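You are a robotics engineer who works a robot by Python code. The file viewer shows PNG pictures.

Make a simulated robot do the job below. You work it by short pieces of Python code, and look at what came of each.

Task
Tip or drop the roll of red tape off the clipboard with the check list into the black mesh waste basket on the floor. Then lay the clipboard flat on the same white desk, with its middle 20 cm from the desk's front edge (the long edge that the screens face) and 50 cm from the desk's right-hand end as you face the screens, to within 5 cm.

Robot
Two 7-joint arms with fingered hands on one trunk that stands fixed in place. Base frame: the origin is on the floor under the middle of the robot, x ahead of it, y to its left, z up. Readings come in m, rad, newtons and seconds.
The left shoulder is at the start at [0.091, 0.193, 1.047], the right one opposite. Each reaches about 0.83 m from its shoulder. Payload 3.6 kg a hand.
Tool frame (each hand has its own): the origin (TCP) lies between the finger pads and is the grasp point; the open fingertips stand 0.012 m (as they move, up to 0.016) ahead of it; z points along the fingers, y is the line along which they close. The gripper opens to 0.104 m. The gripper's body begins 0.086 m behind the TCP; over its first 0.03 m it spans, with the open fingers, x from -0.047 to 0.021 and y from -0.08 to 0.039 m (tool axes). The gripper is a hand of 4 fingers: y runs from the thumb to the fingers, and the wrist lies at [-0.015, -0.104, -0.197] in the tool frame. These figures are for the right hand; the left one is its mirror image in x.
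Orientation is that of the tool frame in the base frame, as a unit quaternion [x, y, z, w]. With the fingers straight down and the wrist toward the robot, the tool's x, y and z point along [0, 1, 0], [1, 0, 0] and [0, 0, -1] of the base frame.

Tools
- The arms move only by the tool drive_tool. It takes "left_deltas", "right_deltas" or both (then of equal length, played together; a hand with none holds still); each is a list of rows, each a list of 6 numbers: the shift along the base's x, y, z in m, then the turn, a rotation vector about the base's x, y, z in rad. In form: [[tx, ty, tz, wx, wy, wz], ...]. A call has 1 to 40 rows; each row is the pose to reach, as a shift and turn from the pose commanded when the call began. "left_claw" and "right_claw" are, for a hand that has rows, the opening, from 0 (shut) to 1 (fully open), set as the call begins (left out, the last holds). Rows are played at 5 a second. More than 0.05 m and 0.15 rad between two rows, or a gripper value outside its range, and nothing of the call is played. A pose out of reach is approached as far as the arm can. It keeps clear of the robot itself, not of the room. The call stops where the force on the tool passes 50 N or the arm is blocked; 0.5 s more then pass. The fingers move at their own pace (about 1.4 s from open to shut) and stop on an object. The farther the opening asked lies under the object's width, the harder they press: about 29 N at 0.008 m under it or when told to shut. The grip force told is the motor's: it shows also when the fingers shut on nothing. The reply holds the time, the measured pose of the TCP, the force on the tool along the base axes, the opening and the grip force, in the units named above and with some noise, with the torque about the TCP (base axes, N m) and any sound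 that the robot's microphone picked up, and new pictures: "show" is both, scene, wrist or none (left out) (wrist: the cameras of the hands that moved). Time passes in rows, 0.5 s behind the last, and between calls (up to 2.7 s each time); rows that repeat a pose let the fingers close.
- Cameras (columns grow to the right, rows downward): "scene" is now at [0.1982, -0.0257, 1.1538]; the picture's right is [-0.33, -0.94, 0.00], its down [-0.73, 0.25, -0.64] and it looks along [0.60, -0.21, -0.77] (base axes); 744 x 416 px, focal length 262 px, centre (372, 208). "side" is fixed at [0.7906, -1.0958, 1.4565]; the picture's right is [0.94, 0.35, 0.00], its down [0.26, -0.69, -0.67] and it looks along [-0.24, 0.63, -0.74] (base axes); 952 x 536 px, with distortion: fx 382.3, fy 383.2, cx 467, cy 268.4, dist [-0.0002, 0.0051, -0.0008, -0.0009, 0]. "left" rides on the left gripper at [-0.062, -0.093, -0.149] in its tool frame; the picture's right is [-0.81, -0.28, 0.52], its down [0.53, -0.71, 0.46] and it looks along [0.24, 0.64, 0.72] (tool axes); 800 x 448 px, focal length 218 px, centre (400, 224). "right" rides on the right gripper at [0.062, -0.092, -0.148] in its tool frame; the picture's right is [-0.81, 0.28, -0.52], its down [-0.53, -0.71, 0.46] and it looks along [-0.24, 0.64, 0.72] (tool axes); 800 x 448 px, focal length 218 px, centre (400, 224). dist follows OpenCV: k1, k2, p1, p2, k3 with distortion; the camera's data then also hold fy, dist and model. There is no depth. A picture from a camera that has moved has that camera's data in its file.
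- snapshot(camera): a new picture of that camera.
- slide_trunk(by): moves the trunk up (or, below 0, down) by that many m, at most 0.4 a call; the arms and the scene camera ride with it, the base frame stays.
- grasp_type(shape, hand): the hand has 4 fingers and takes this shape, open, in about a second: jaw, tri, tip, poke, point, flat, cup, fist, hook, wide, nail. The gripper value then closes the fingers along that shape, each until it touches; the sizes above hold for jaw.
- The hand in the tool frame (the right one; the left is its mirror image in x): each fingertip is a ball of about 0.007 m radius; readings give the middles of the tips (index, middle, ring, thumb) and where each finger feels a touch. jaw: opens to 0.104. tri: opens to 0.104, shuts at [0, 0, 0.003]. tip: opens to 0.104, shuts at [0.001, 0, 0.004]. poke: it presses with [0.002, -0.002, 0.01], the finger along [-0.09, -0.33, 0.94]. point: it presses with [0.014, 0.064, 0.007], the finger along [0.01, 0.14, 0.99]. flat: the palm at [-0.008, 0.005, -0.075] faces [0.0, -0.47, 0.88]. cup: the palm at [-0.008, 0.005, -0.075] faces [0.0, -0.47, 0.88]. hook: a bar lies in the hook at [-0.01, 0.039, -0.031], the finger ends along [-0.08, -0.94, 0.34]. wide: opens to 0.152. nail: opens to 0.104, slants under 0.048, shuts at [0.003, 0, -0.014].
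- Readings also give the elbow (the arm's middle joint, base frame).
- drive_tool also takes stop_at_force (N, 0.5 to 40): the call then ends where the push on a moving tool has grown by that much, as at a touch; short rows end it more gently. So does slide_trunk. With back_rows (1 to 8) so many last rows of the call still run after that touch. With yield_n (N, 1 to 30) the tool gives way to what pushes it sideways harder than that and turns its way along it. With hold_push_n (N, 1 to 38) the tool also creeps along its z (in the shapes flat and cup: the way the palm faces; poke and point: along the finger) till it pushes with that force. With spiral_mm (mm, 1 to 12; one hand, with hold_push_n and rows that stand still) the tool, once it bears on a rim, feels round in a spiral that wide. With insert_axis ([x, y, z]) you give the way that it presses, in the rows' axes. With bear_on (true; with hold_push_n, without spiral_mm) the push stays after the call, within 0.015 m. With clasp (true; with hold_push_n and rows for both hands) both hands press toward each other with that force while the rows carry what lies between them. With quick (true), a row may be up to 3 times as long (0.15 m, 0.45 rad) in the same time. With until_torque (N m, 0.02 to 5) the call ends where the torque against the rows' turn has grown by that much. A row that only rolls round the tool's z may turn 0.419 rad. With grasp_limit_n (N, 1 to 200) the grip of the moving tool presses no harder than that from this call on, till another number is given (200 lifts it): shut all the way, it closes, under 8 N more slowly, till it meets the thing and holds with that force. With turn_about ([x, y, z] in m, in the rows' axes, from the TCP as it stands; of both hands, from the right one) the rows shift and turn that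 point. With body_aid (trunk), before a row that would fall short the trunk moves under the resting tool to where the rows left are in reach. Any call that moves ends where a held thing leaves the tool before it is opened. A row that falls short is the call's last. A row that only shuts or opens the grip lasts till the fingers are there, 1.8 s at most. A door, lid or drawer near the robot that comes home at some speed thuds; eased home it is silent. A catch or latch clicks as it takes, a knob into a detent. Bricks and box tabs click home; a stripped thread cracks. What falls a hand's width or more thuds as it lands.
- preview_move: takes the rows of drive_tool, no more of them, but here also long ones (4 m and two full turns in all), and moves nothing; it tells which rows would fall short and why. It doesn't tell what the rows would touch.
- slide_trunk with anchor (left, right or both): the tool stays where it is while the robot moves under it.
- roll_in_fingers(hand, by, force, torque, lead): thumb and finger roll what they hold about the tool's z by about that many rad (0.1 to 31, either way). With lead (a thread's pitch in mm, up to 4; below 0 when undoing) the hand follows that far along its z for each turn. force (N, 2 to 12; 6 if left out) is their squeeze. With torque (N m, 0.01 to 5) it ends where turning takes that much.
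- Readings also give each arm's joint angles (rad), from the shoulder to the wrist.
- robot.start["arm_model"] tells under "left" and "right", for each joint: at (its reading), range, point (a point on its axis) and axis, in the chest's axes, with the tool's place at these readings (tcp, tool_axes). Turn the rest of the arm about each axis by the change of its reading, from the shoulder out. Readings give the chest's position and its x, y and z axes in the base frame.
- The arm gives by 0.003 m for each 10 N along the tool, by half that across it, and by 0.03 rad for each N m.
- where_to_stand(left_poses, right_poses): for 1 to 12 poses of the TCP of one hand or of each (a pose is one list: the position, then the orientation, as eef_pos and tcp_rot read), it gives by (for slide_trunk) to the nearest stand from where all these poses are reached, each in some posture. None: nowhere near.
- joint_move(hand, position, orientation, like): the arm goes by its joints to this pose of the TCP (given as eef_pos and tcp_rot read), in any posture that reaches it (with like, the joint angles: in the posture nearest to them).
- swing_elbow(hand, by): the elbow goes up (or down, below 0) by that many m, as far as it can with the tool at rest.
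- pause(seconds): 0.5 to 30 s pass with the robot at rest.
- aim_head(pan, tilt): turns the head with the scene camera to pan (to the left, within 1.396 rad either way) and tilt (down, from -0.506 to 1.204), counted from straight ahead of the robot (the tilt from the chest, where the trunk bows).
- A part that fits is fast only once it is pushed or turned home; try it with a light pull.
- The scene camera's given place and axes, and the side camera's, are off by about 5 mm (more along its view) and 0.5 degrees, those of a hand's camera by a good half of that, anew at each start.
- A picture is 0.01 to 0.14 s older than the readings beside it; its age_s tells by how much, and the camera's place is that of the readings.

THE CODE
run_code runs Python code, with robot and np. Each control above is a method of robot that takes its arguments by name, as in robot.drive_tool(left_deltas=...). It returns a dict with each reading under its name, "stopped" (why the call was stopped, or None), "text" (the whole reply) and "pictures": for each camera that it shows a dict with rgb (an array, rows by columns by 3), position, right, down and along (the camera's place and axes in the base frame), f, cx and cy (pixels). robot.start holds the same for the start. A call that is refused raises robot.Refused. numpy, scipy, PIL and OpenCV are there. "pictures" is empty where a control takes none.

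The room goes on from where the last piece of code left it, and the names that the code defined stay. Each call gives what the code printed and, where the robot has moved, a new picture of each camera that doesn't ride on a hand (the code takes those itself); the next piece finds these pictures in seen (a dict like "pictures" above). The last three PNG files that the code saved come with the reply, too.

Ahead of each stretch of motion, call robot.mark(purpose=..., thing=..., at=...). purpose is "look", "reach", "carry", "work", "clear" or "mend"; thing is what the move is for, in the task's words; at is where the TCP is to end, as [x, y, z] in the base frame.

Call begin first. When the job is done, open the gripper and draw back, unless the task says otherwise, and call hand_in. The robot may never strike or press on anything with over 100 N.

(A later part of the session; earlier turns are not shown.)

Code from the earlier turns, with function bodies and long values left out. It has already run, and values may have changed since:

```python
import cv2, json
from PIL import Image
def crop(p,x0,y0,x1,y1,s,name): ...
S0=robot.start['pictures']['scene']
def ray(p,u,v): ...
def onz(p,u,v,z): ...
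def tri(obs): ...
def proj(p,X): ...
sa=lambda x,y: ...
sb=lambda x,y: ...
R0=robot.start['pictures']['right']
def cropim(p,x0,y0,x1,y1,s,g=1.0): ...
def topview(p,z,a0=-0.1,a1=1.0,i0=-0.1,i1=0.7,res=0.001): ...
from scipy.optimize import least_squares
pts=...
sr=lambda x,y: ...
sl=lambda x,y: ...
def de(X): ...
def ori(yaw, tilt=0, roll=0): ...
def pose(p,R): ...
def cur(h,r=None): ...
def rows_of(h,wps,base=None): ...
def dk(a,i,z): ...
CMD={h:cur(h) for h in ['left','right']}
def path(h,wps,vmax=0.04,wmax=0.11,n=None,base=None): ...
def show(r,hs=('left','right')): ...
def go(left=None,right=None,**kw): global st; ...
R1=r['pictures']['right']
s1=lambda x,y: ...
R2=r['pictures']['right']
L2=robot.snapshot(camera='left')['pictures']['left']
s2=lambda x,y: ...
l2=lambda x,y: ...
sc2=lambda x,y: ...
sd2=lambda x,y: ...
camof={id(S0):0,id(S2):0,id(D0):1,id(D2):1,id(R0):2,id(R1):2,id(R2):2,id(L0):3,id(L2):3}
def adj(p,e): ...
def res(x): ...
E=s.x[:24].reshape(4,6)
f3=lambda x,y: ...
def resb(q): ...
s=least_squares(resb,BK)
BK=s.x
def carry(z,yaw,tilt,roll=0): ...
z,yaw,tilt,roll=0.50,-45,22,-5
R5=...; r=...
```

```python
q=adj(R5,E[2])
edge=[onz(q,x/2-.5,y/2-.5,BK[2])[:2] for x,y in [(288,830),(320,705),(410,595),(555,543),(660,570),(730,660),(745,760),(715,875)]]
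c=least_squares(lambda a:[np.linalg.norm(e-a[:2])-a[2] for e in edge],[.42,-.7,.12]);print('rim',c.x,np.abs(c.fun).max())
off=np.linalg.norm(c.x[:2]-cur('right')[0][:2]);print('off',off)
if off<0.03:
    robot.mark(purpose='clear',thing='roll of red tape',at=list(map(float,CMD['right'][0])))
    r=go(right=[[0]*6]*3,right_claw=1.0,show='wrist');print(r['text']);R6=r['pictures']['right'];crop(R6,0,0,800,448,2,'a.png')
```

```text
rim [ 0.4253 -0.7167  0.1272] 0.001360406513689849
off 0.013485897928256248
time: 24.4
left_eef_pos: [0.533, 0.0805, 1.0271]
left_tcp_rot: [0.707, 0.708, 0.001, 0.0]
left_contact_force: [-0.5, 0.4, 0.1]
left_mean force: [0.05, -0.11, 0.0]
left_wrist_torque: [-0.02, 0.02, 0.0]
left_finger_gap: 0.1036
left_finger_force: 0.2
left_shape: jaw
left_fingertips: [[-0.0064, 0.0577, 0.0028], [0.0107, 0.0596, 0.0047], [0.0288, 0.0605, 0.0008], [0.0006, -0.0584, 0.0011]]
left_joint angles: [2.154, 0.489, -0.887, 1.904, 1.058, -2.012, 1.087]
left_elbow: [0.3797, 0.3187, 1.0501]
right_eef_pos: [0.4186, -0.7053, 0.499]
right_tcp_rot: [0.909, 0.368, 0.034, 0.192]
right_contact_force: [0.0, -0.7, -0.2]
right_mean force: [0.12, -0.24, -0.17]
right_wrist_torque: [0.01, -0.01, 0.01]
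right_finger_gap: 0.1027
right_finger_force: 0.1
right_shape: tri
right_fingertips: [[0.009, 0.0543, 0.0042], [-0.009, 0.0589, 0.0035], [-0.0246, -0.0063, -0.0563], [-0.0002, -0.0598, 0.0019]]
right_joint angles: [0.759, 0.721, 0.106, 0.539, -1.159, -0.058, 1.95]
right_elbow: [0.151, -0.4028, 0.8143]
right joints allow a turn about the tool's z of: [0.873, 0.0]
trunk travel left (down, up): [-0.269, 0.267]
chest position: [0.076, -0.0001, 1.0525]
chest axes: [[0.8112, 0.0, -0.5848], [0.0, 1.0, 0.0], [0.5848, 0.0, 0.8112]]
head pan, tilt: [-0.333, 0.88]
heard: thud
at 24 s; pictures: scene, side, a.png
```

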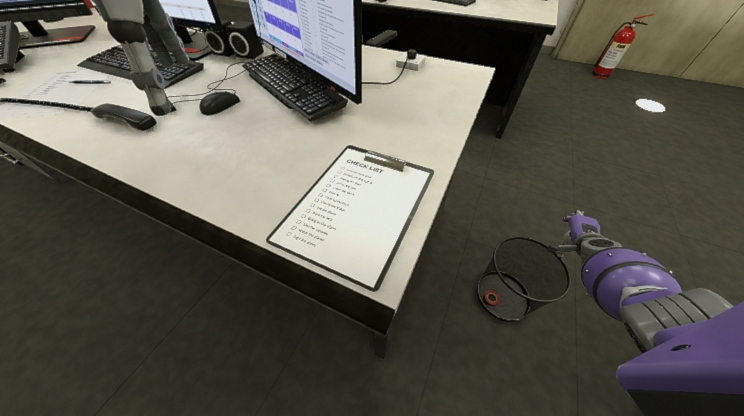

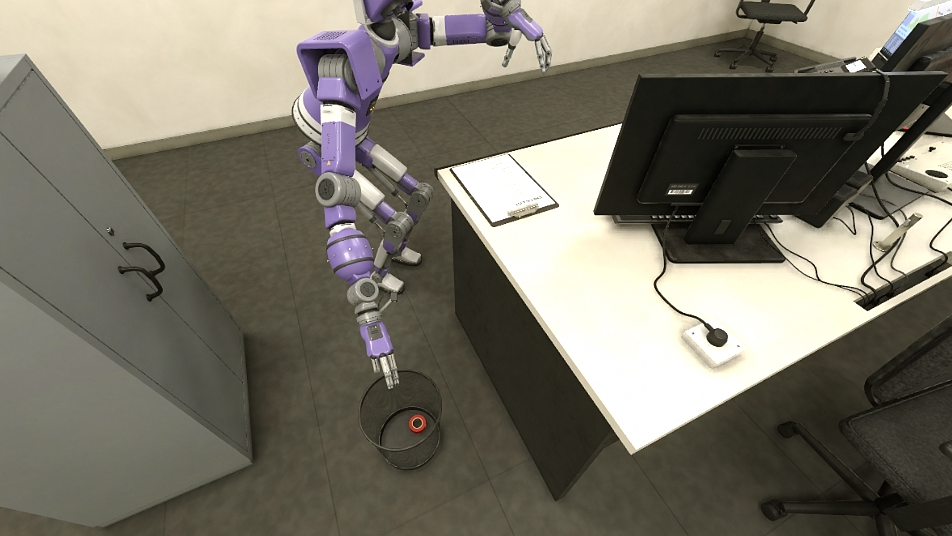

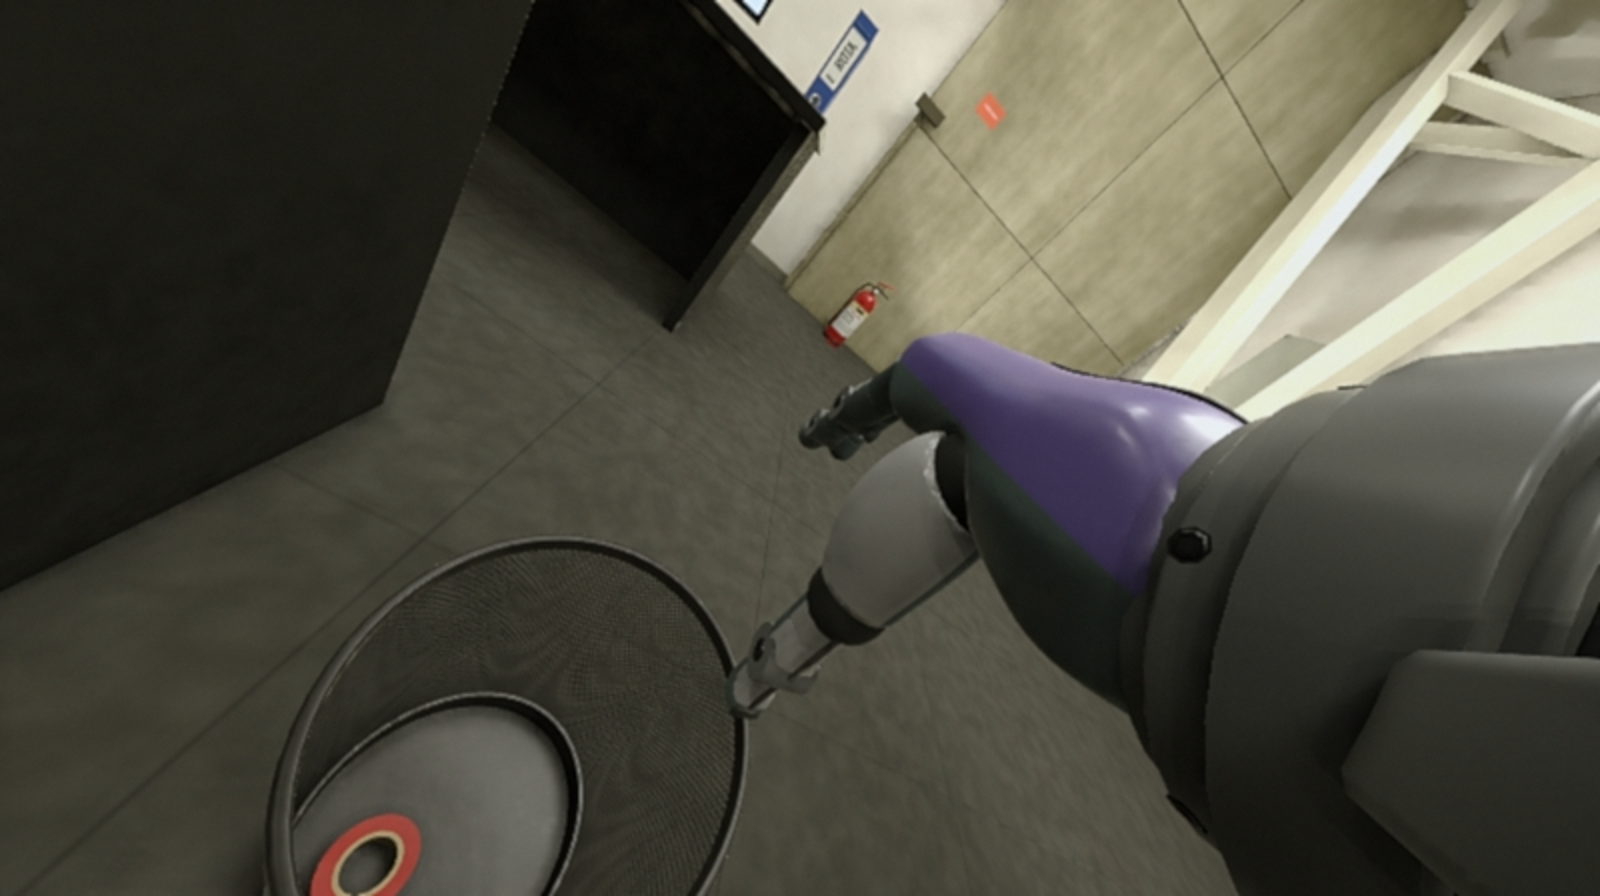

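```python
C0=np.array([0.3174,-0.107,0]);ein=np.array([0.7068,-0.7074,0]);eal=np.array([0.7074,0.7068,0])
S6=seen['scene'];ims=[]
for p,e in ((S6,E[0]),(R1,E[2])):
    im,f=topview(adj(p,e),0.741,a0=-0.05,a1=0.8,i0=-0.07,i1=0.5)
    cv2.rectangle(im,f(0.5-0.114,0.175-0.159),f(0.5+0.114,0.175+0.159),(0,200,0),1)
    cv2.line(im,f(0,0),f(1,0),(255,0,0),1);cv2.line(im,f(0,0),f(0,1),(255,0,0),1);ims.append(im)
Image.fromarray(np.hstack(ims)).save('a.png')
print('kbd',de(tri([(adj(R0,E[2]),*sr(602,205)[1:]),(adj(R1,E[2]),*s1(804,262)[1:]),(adj(R2,E[2]),*s2(838,218)[1:]),(adj(L2,E[3]),*l2(300,237)[1:]),(adj(S0,E[0]),311,122.5)])[0]))
YL=5;OL=ori(YL,1.3)
P0=dk(0.149,0.155,0.766);P1=dk(0.5,0.16,0.754)
wl=[(dk(0.19,0.115,0.87),ori(YL*.7,1)),(P0,OL),(dk(0.149,0.155,0.754),OL),(dk(0.26,0.157,0.754),OL),(dk(0.38,0.158,0.754),OL),(P1,OL),(dk(0.5,0.15,0.80),OL)]
print(robot.preview_move(left_deltas=rows_of('left',wl,CMD['left']))['text'])
rl=path('left',wl[:2],vmax=0.035);rr=path('right',[([0.38,-0.63,0.62],ori(-40,17,-3)),([0.34,-0.52,0.76],ori(-30,10))],n=len(rl))
print(len(rl),robot.preview_move(left_deltas=rl,right_deltas=rr)['text'])
```

```text
kbd [0.3991 0.3693 0.7494]
every row is in reach
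left fingertips at the last pose, as now bent (base frame): [[0.837, 0.139, 0.798], [0.836, 0.156, 0.797], [0.836, 0.173, 0.801], [0.719, 0.135, 0.796]]
13 every row is in reach
left fingertips at the last pose, as now bent (base frame): [[0.592, -0.113, 0.764], [0.591, -0.096, 0.763], [0.591, -0.079, 0.767], [0.475, -0.117, 0.762]]
right fingertips at the last pose, as now bent (base frame): [[0.391, -0.539, 0.765], [0.387, -0.557, 0.766], [0.313, -0.534, 0.814], [0.29, -0.491, 0.748]]
at 24 s; pictures: scene, side, a.png
```

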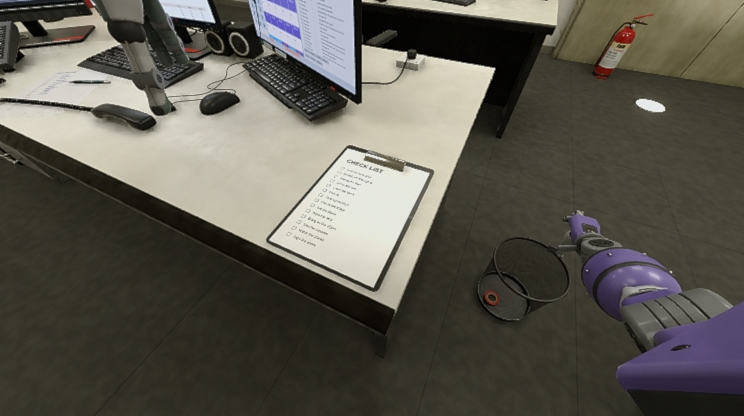

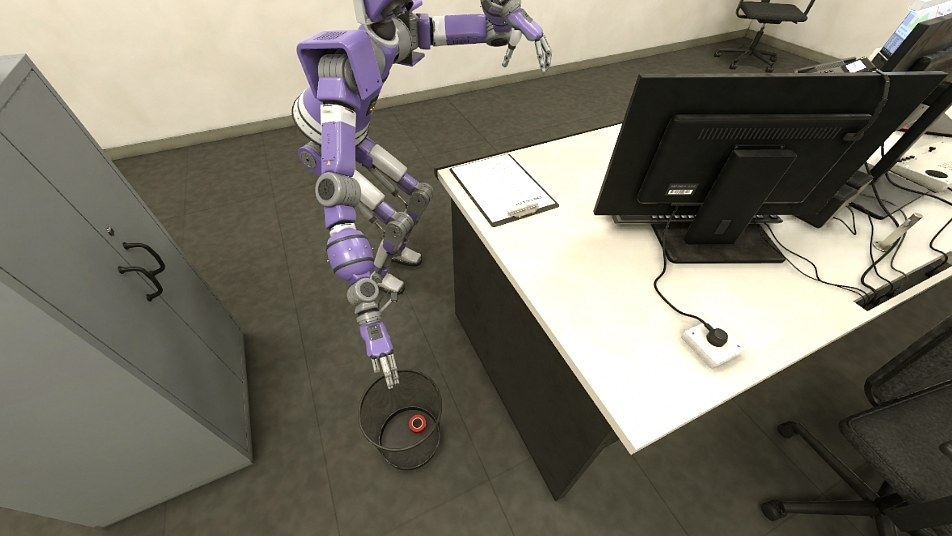

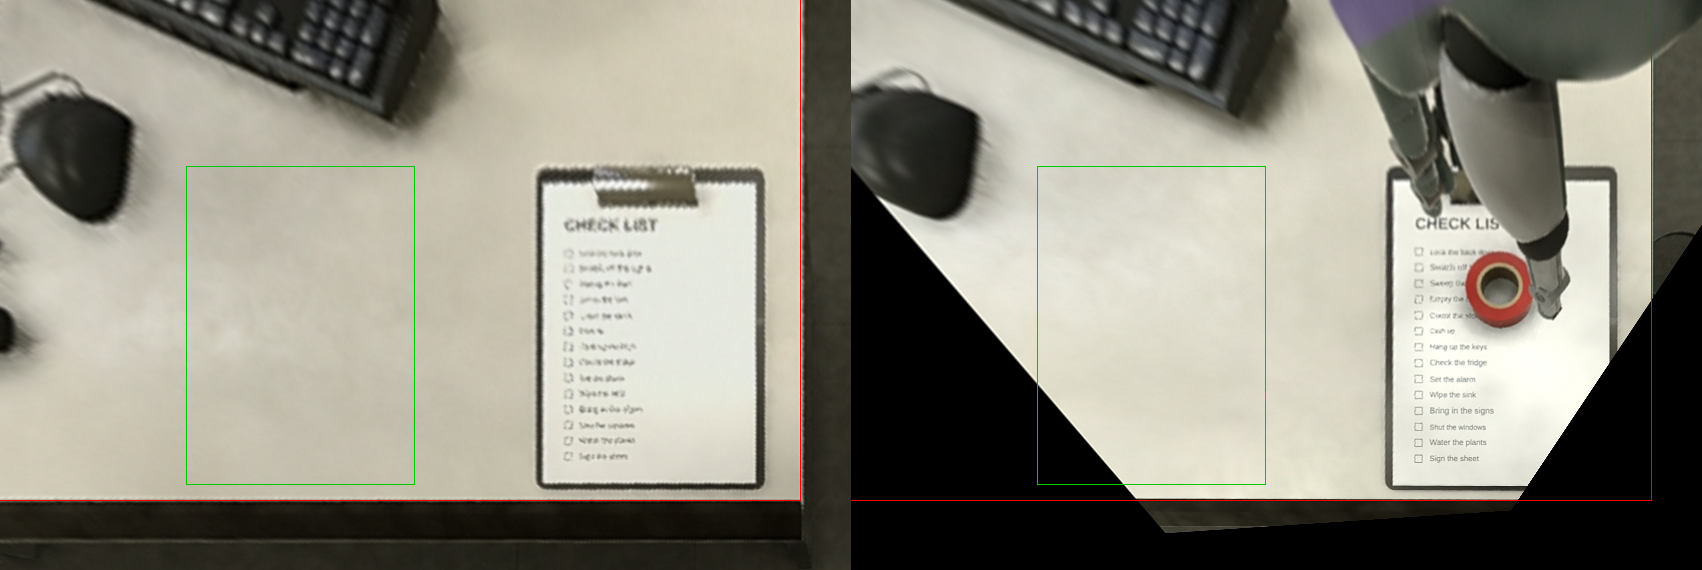

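```python
robot.mark(purpose='reach',thing='clipboard',at=list(map(float,dk(0.149,0.155,0.753))))
r=go(left=rl,right=rr);show(r)
if not r['stopped']:
    r=go(left=[[0,0,-0.003*k,0,0,0] for k in range(1,9)],stop_at_force=4,show='wrist');print(r['text'])
    L7=r['pictures']['left'];crop(L7,0,0,800,448,2,'a.png')
```

```text
t 27.5 stopped None
left [0.5338, -0.1119, 0.7653] [0.675, 0.738, 0.005, 0.007] F [-0.1, -0.3, 0.4] gap 0.1036 grip 0.1 elbow [0.3997, 0.1828, 0.9744]
right [0.3396, -0.5189, 0.76] [0.864, 0.497, 0.041, 0.076] F [-0.1, -0.4, 0.5] gap 0.1027 grip 0.0 elbow [-0.064, -0.4618, 1.0094]
time: 29.3
left_eef_pos: [0.5336, -0.1115, 0.7545]
left_tcp_rot: [0.675, 0.737, 0.005, 0.009]
left_contact_force: [0.5, 0.5, 1.2]
left_wrist_torque: [0.04, 0.05, 0.0]
left_finger_gap: 0.104
left_finger_force: 0.0
left_shape: jaw
left_fingertips: [[-0.0064, 0.0577, 0.0028], [0.0107, 0.0596, 0.0047], [0.0288, 0.0605, 0.0008], [0.0006, -0.0596, 0.002]]
left_touch: [-, -, -, [0.0, -0.0602, 0.0091]]
left_joint angles: [1.958, 0.059, -1.604, 1.623, 0.665, -1.595, 1.667]
left_elbow: [0.3942, 0.1822, 0.9659]
right_eef_pos: [0.3397, -0.5193, 0.76]
right_tcp_rot: [0.864, 0.497, 0.041, 0.076]
right_contact_force: [0.1, -0.1, 0.1]
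right_wrist_torque: [-0.01, 0.01, 0.01]
right_finger_gap: 0.1027
right_finger_force: 0.2
right_shape: tri
right_fingertips: [[0.009, 0.0543, 0.0042], [-0.009, 0.0589, 0.0035], [-0.0246, -0.0063, -0.0563], [-0.0002, -0.0598, 0.0019]]
right_joint angles: [-0.836, 0.951, 1.129, 2.239, 0.616, -0.747, 0.99]
right_elbow: [-0.0634, -0.4606, 1.0109]
left joints allow a turn about the tool's z of: [2.618, -1.222]
trunk travel left (down, up): [-0.268, 0.268]
chest position: [0.0765, 0.0001, 1.0526]
chest axes: [[0.8109, 0.0, -0.5852], [0.0, 1.0, 0.0], [0.5852, 0.0, 0.8109]]
head pan, tilt: [-0.333, 0.88]
stopped in row 6 (left hand): the force on the tool changed by as much as was asked; the commanded pose now lies on the row's line, as far along as the tool got
at 29 s; pictures: scene, side, a.png
```

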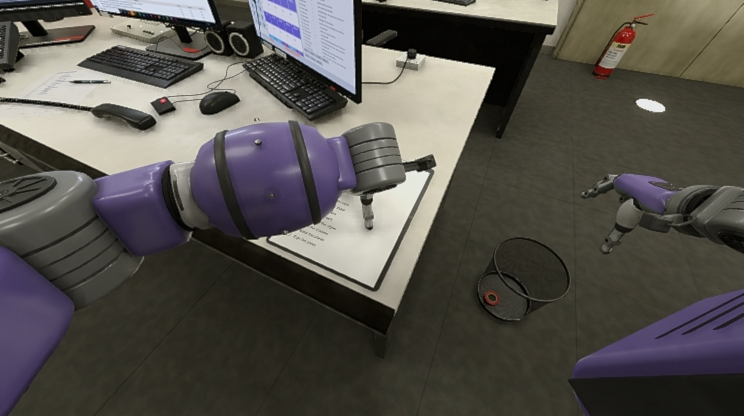

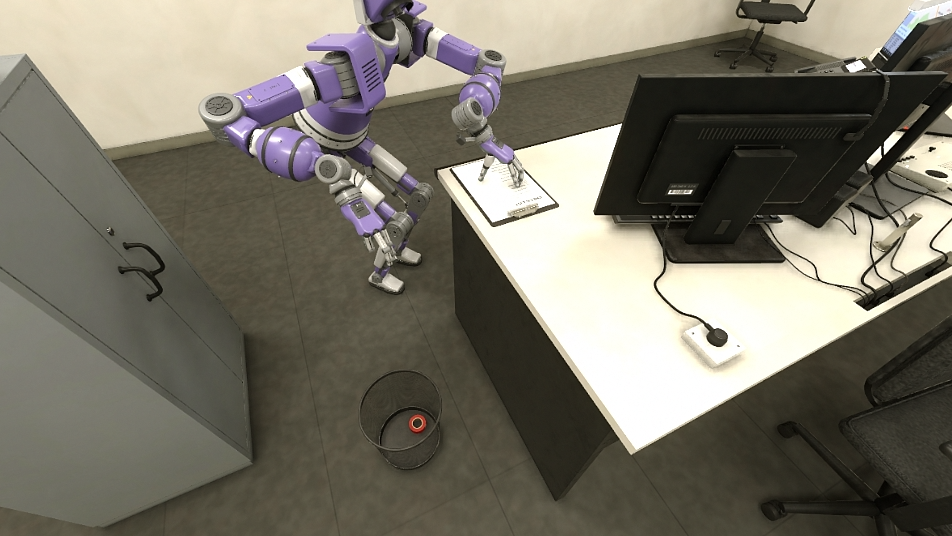

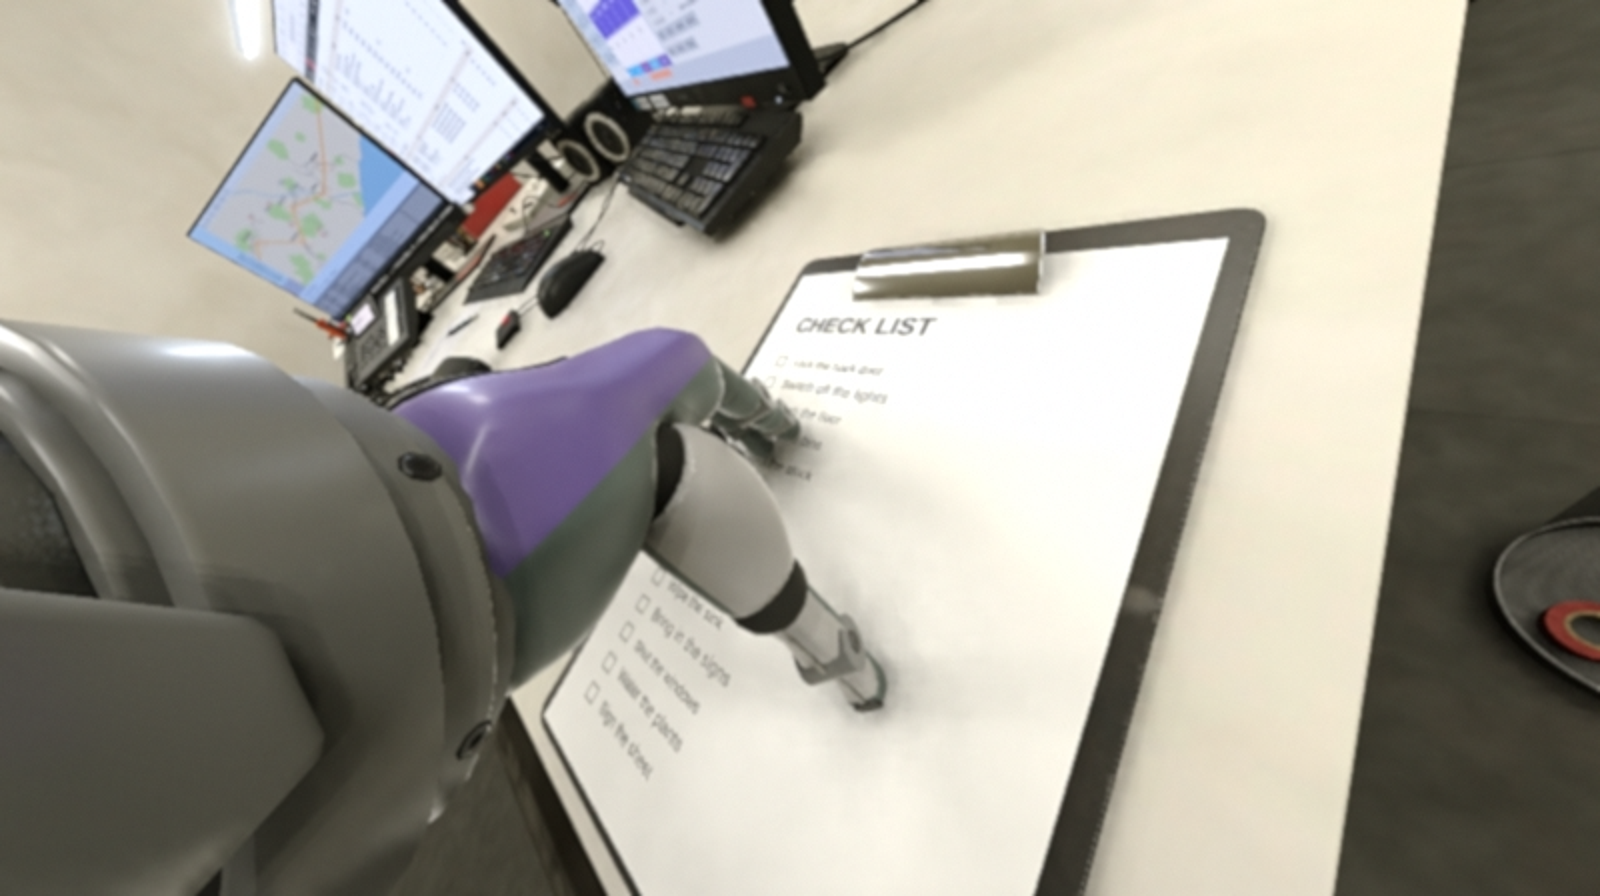

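```python
robot.mark(purpose='carry',thing='clipboard',at=list(map(float,dk(0.5,0.16,0.752))))
w=(ori(YL,0.6)*ori(YL,1.3).inv()).as_rotvec()
rows=[list(map(float,np.r_[eal*s_,w])) for s_ in [0,0,0,0,0.003,0.01,0.02,0.031,0.04]]
r=go(left=rows,hold_push_n=10,bear_on=True,show='wrist');print(r['text'])
L8=r['pictures']['left'];crop(L8,0,0,800,448,2,'a.png')
```

```text
time: 31.6
left_eef_pos: [0.5615, -0.086, 0.7539]
left_tcp_rot: [0.677, 0.736, 0.007, 0.011]
left_contact_force: [-2.1, -2.9, 9.7]
left_still pressing with: 10
left_wrist_torque: [0.11, -0.45, -0.05]
left_finger_gap: 0.0976
left_finger_force: 0.0
left_shape: jaw
left_fingertips: [[-0.0064, 0.0577, 0.0028], [0.0099, 0.0597, 0.0037], [0.0288, 0.0605, 0.0008], [0.0004, -0.059, 0.0013]]
left_touch: [-, [0.0109, 0.0613, 0.0127], -, [0.0001, -0.0598, 0.0085]]
left_joint angles: [1.958, 0.133, -1.588, 1.604, 0.661, -1.529, 1.592]
left_elbow: [0.3943, 0.204, 0.9646]
right_eef_pos: [0.3391, -0.5194, 0.7601]
right_tcp_rot: [0.863, 0.497, 0.042, 0.075]
right_contact_force: [0.4, 0.0, 0.4]
right_wrist_torque: [0.0, -0.01, 0.0]
right_finger_gap: 0.1027
right_finger_force: 0.1
right_shape: tri
right_fingertips: [[0.009, 0.0543, 0.0042], [-0.009, 0.0589, 0.0035], [-0.0246, -0.0063, -0.0563], [-0.0002, -0.0598, 0.0019]]
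right_joint angles: [-0.836, 0.951, 1.129, 2.239, 0.616, -0.745, 0.99]
right_elbow: [-0.0634, -0.4606, 1.0109]
left joints allow a turn about the tool's z of: [2.443, -1.396]
trunk travel left (down, up): [-0.268, 0.268]
chest position: [0.0752, 0.0001, 1.052]
chest axes: [[0.8113, 0.0001, -0.5846], [0.0, 1.0, 0.0002], [0.5846, -0.0001, 0.8113]]
head pan, tilt: [-0.333, 0.88]
at 32 s; pictures: scene, side, a.png
```

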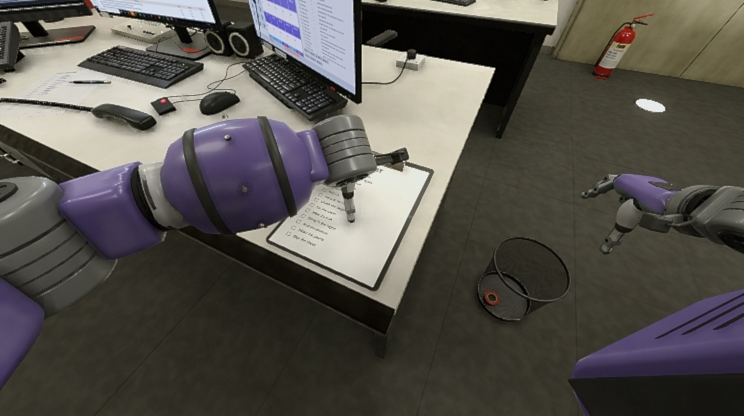

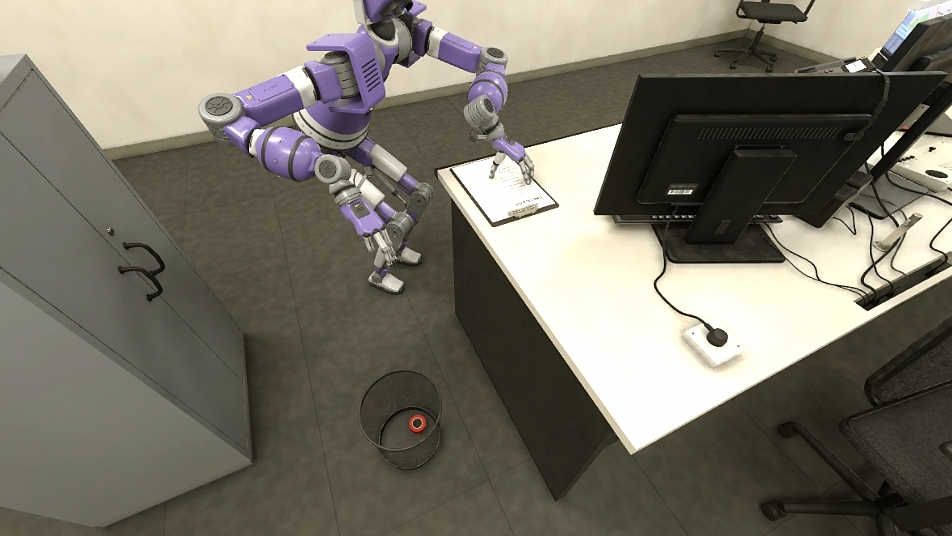

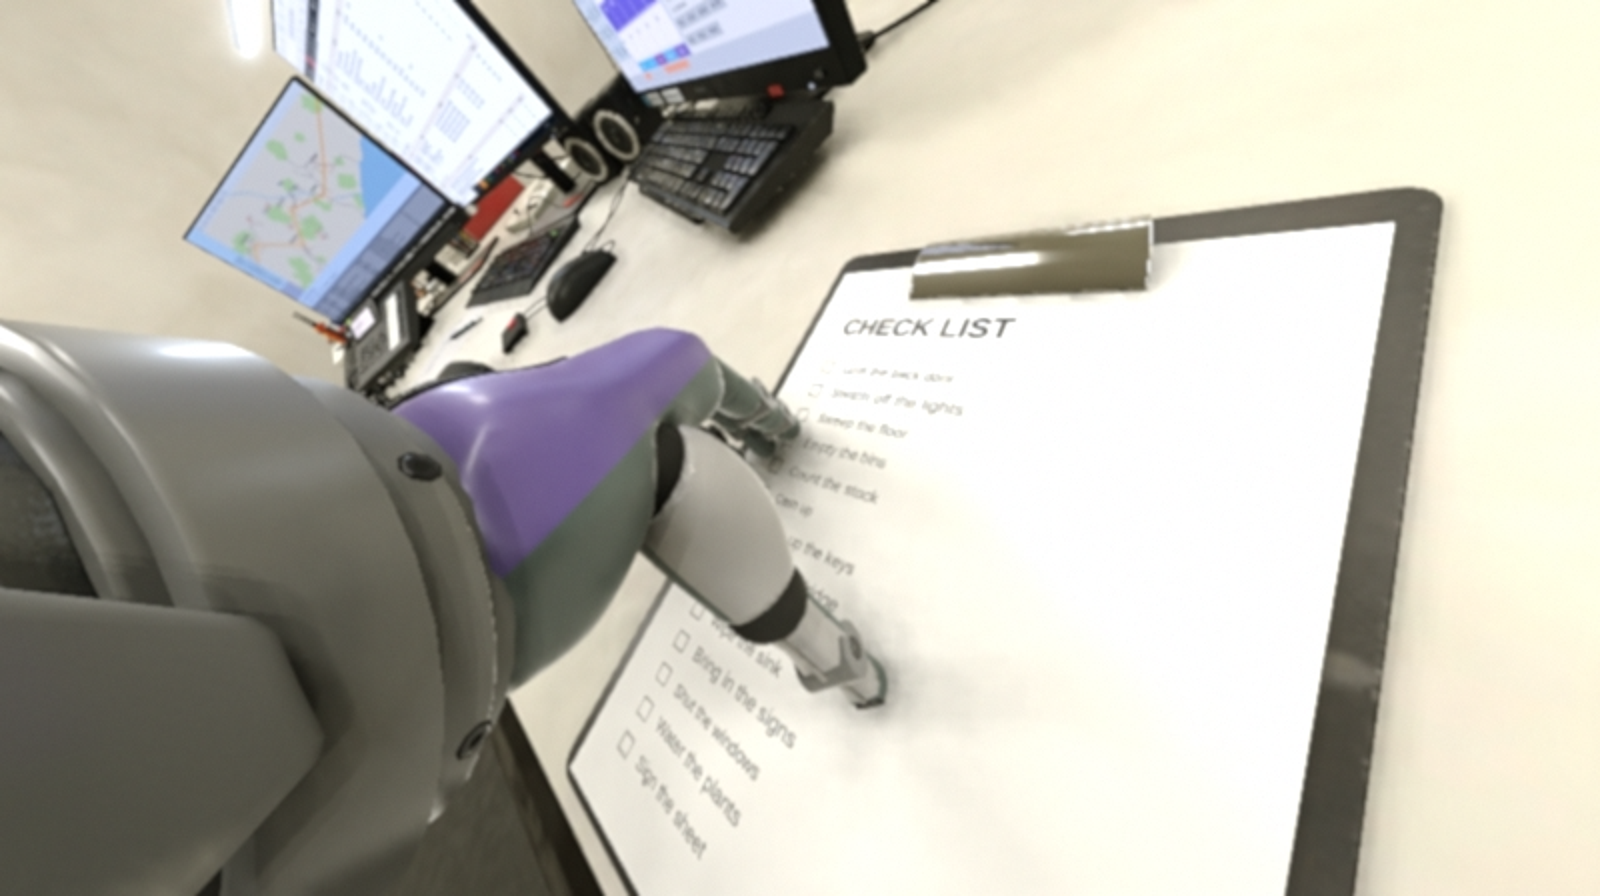

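```python
im,f=topview(adj(L7,E[3]),0.744,a0=-0.03,a1=0.3,i0=-0.02,i1=0.36,res=0.0005)
for a in [0,0.02,0.04]: cv2.line(im,f(a,-0.02),f(a,0.36),(255,0,0),1)
im2,f=topview(adj(L8,E[3]),0.744,a0=-0.03,a1=0.3,i0=-0.02,i1=0.36,res=0.0005)
for a in [0,0.02,0.04]: cv2.line(im2,f(a,-0.02),f(a,0.36),(255,0,0),1)
Image.fromarray(np.hstack([im,im2])).save('a.png')
CMD['left']=(cur('left')[0]+[0.0004,0.0004,-0.003],ori(5,0.6))
OP=ori(-49,1.0,8.5)
tips=np.array([[-0.0064,0.0577,0.0028],[0.0107,0.0596,0.0047],[0.0288,0.0605,0.0008],[0.0006,-0.059,0.0015]])
mid=OP.apply((tips[1]+tips[3])/2)
PS=dk(0.021,0.18,0)-mid*[1,1,0];PS[2]=0.762
print(PS,[de(PS+OP.apply(t)) for t in tips])
wl=[(dk(0.175,0.159,0.775),ori(1,0.7,0.6)),(dk(0.09,0.172,0.79),ori(-28,0.9,5)),(PS+[0,0,0.014]+0.003*eal,ori(-47,1,8.2)),(PS,OP)]
rl=path('left',wl,vmax=0.03,wmax=0.11);print(len(rl))
ext=[(PS+eal*s_+[0,0,-0.012],OP) for s_ in [0,0.1,0.2,0.3,0.365]]+[(PS+eal*0.33+[0,0,0.06],OP)]
print(robot.preview_move(left_deltas=rl+rows_of('left',ext))['text'])
```

```text
[ 0.4547 -0.2232  0.762 ] [array([0.0051, 0.2364, 0.7593]), array([0.0221, 0.2395, 0.76  ]), array([0.0393, 0.2415, 0.7665]), array([0.0199, 0.1205, 0.7596])]
13
every row is in reach
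left fingertips at the last pose, as now bent (base frame): [[0.723, -0.035, 0.813], [0.737, -0.025, 0.814], [0.749, -0.014, 0.821], [0.652, 0.055, 0.814]]
at 34 s; pictures: scene, side, a.png
```

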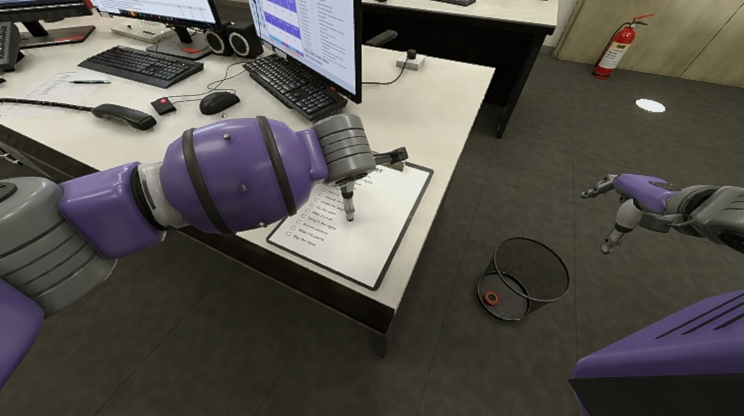

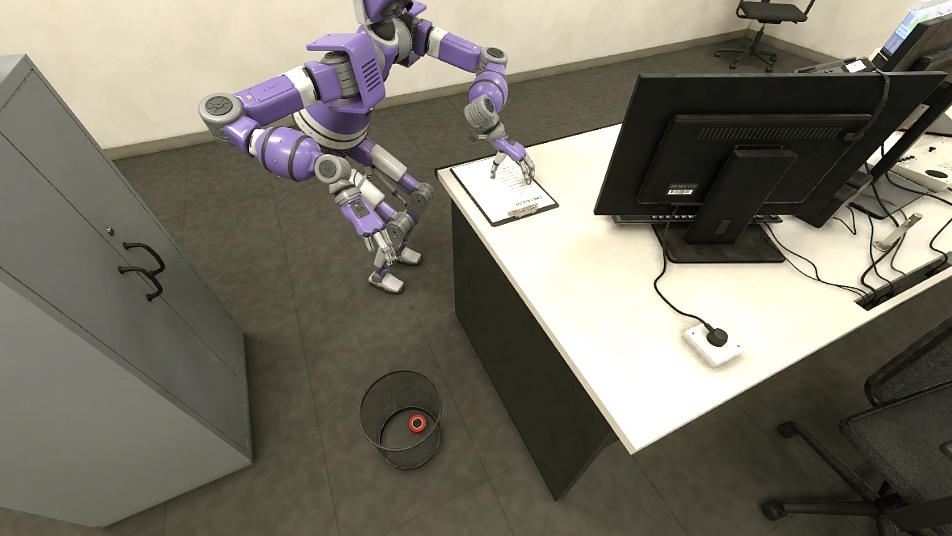

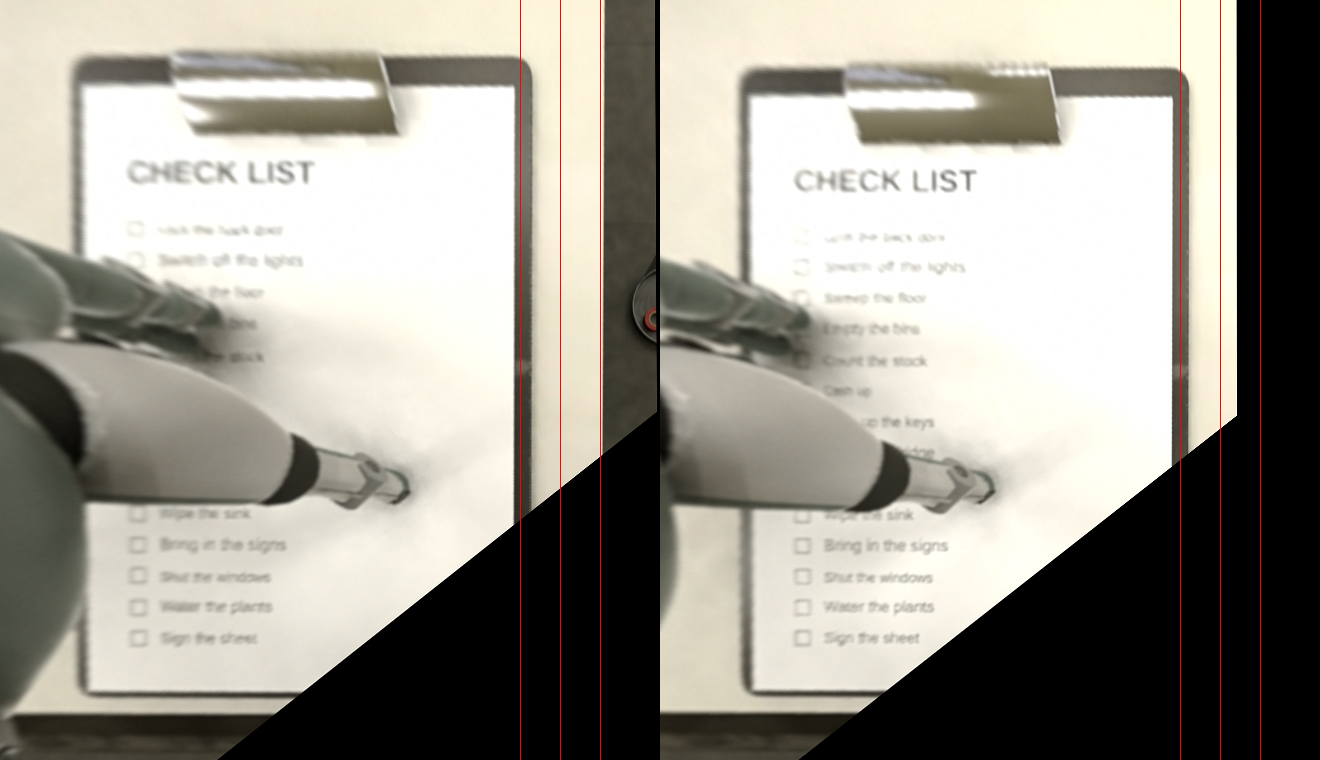

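```python
robot.mark(purpose='mend',thing='clipboard',at=list(map(float,PS-[0,0,0.012])))
r=go(left=rl);show(r,['left'])
if not r['stopped']:
    CMD['left']=cur('left');p,Rm=CMD['left'];print('err',p-PS,(OP*Rm.inv()).as_rotvec())
    d=PS-p;w=(OP*Rm.inv()).as_rotvec()
    r=go(left=[list(map(float,[d[0],d[1],-0.003*k,*w])) for k in range(1,8)],stop_at_force=3,show='wrist');print(r['text'])
    p,Rm=cur('left');print([de(p+Rm.apply(t)) for t in r['left_fingertips']])
    L9=r['pictures']['left'];crop(L9,250,100,650,448,3,'a.png')
    crop(robot.snapshot(camera='side')['pictures']['side'],430,130,530,230,8,'b.png')
```

```text
t 36.8 stopped None
left [0.4543, -0.2208, 0.7597] [0.934, 0.349, 0.07, -0.019] F [1.3, -0.1, 0.9] gap 0.0982 grip 0.1 elbow [0.3931, 0.1375, 0.9725]
err [-0.0004  0.0024 -0.0023] [-0.0006 -0.0055  0.0014]
time: 38.5
left_eef_pos: [0.4537, -0.2241, 0.7496]
left_tcp_rot: [0.934, 0.349, 0.074, -0.016]
left_contact_force: [0.9, 0.4, 1.4]
left_wrist_torque: [0.06, 0.09, 0.01]
left_finger_gap: 0.098
left_finger_force: 0.0
left_shape: jaw
left_fingertips: [[-0.0064, 0.0577, 0.0028], [0.011, 0.0586, 0.0042], [0.0288, 0.0605, 0.0008], [0.0001, -0.0603, 0.0009]]
left_touch: [-, -, -, [-0.001, -0.0599, 0.0076]]
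left_joint angles: [1.902, -0.084, -1.6, 1.63, 0.668, -1.262, 0.906]
left_elbow: [0.3866, 0.1394, 0.9486]
right_eef_pos: [0.3397, -0.5193, 0.76]
right_tcp_rot: [0.864, 0.497, 0.041, 0.076]
right_contact_force: [-0.1, -0.2, -0.6]
right_wrist_torque: [0.03, -0.02, -0.01]
right_finger_gap: 0.1027
right_finger_force: 0.1
right_shape: tri
right_fingertips: [[0.009, 0.0543, 0.0042], [-0.009, 0.0589, 0.0035], [-0.0246, -0.0063, -0.0563], [-0.0002, -0.0598, 0.0019]]
right_joint angles: [-0.836, 0.951, 1.131, 2.239, 0.62, -0.747, 0.988]
right_elbow: [-0.067, -0.4646, 1.0119]
left joints allow a turn about the tool's z of: [1.571, -1.047]
trunk travel left (down, up): [-0.268, 0.268]
chest position: [0.0767, -0.0002, 1.051]
chest axes: [[0.8106, 0.0, -0.5857], [0.0, 1.0, 0.0], [0.5857, 0.0, 0.8106]]
head pan, tilt: [-0.333, 0.88]
stopped in row 6 (left hand): the force on the tool changed by as much as was asked; the commanded pose now lies on the row's line, as far along as the tool got
[array([0.0036, 0.2364, 0.7471]), array([0.0209, 0.2385, 0.7484]), array([0.0379, 0.2415, 0.7544]), array([0.0182, 0.1191, 0.7474])]
at 38 s; pictures: scene, side, a.png, b.png
```

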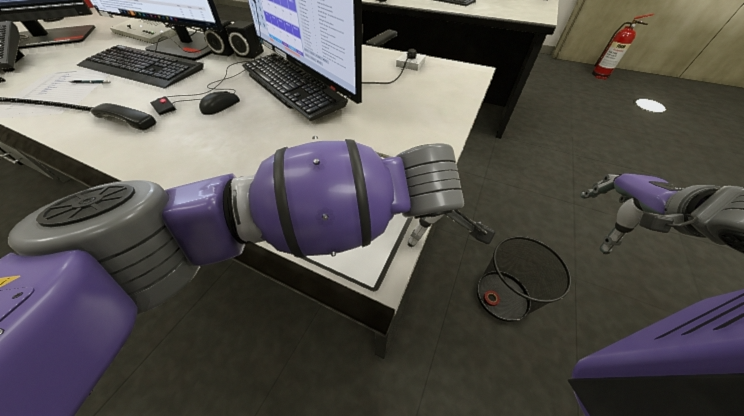

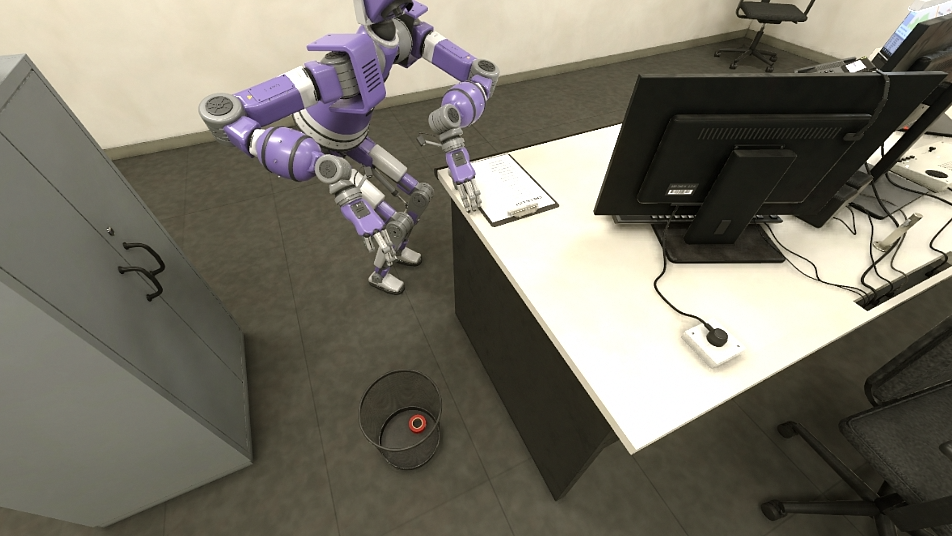

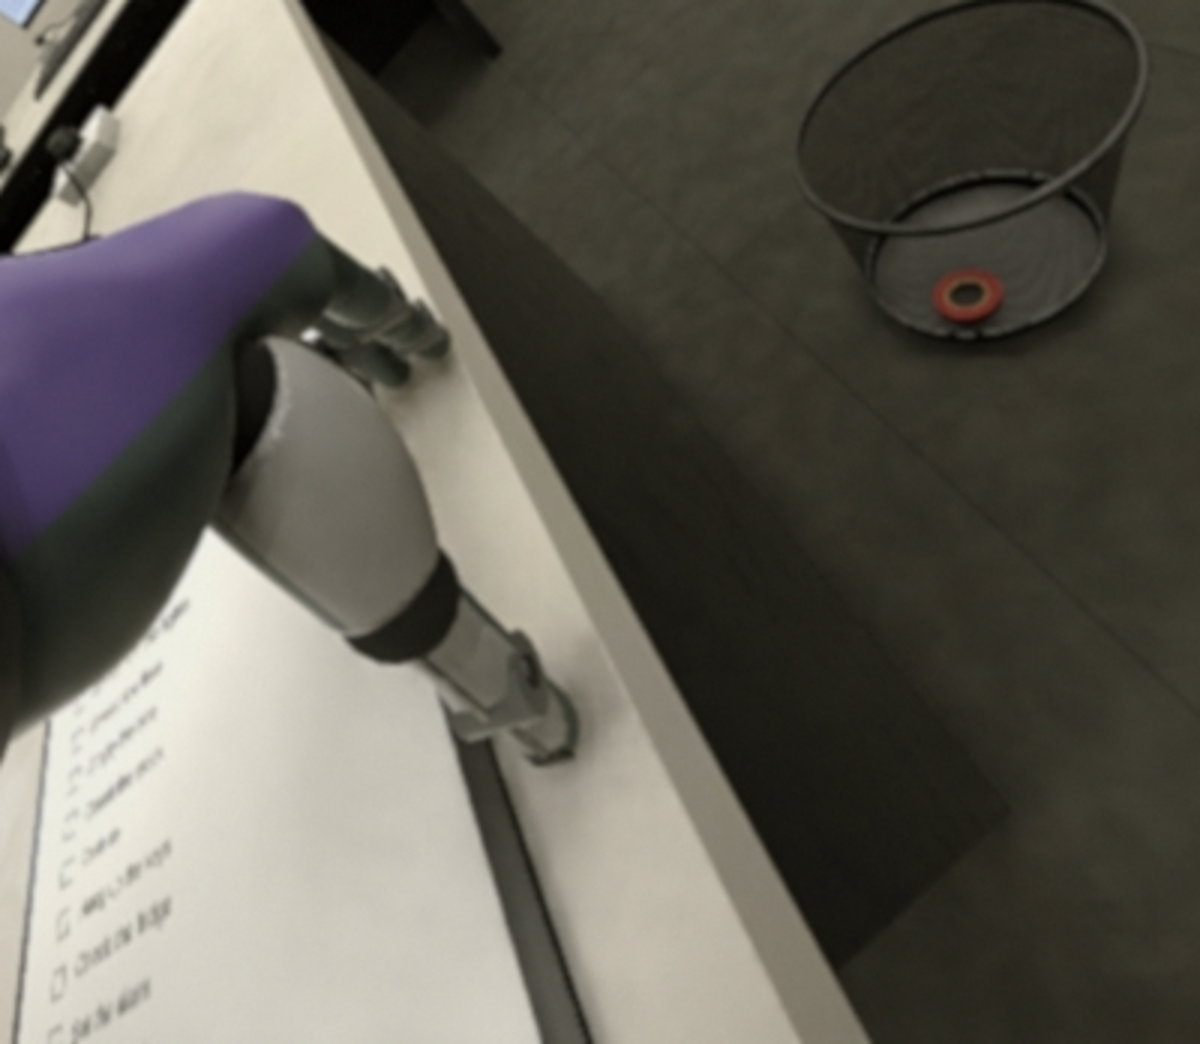

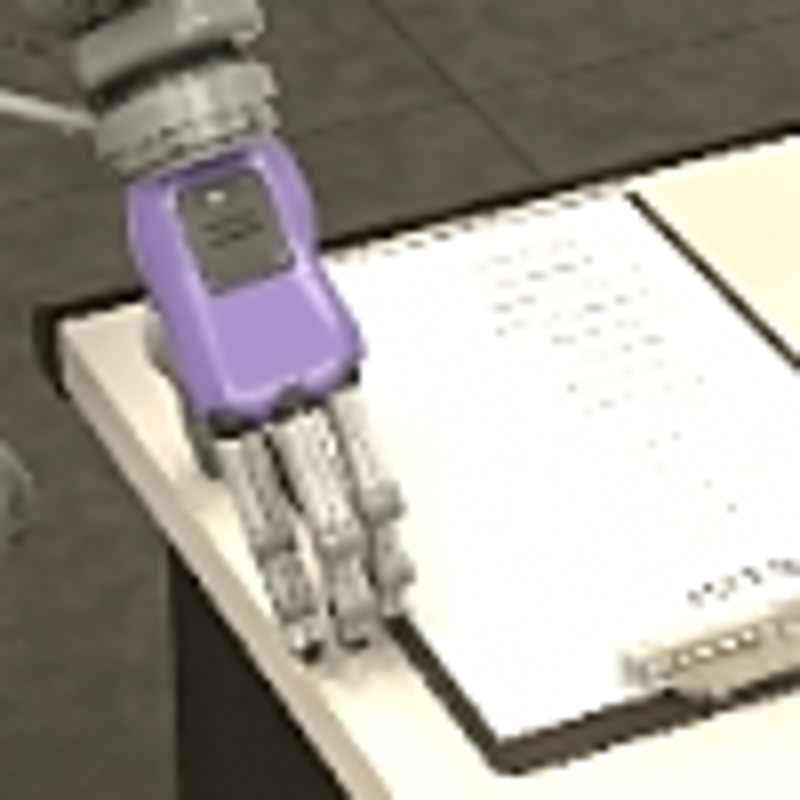

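```python
robot.mark(purpose='carry',thing='clipboard',at=list(map(float,cur('left')[0]+0.358*eal+0.004*ein)))
w=(ori(-49,0.6,7.5)*OP.inv()).as_rotvec()
rows=[list(map(float,np.r_[eal*s_,w])) for s_ in [0,0.002,0.006,0.011,0.018,0.028,0.042,0.057,0.07]]
r=go(left=rows,hold_push_n=5,bear_on=True,show='wrist');print(r['text'])
p,Rm=cur('left');print([de(p+Rm.apply(t)) for t in r['left_fingertips']])
L10=r['pictures']['left'];crop(L10,250,100,650,448,3,'a.png')
D10=robot.snapshot(camera='side')['pictures']['side'];crop(D10,430,110,610,240,6,'b.png')
```

```text
time: 40.7
left_eef_pos: [0.5046, -0.1736, 0.7503]
left_tcp_rot: [0.935, 0.349, 0.064, -0.018]
left_contact_force: [-0.6, -0.8, 0.2]
left_still pressing with: 5
left_wrist_torque: [-0.01, 0.01, -0.03]
left_finger_gap: 0.0937
left_finger_force: 0.1
left_shape: jaw
left_fingertips: [[-0.0059, 0.059, 0.0029], [0.011, 0.0586, 0.0042], [0.0288, 0.0605, 0.0008], [0.0, -0.0551, 0.0017]]
left_touch: [-, -, -, [0.0033, -0.0582, 0.0087]]
left_joint angles: [1.911, 0.075, -1.557, 1.634, 0.745, -1.168, 0.764]
left_elbow: [0.3898, 0.1869, 0.9531]
right_eef_pos: [0.3397, -0.5193, 0.76]
right_tcp_rot: [0.864, 0.497, 0.041, 0.076]
right_contact_force: [-0.1, -0.5, 0.5]
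right_wrist_torque: [-0.02, 0.0, -0.04]
right_finger_gap: 0.1027
right_finger_force: 0.0
right_shape: tri
right_fingertips: [[0.009, 0.0543, 0.0042], [-0.009, 0.0589, 0.0035], [-0.0246, -0.0063, -0.0563], [-0.0002, -0.0598, 0.0019]]
right_joint angles: [-0.836, 0.951, 1.131, 2.239, 0.62, -0.747, 0.988]
right_elbow: [-0.067, -0.4646, 1.0119]
left joints allow a turn about the tool's z of: [1.745, -1.396]
trunk travel left (down, up): [-0.268, 0.268]
chest position: [0.0767, -0.0002, 1.051]
chest axes: [[0.8105, 0.0, -0.5857], [0.0, 1.0, 0.0], [0.5857, 0.0, 0.8105]]
head pan, tilt: [-0.333, 0.88]
[array([0.0757, 0.2379, 0.7473]), array([0.0926, 0.2387, 0.7482]), array([0.1096, 0.2418, 0.754 ]), array([0.0895, 0.1245, 0.748 ])]
at 41 s; pictures: scene, side, a.png, b.png
```

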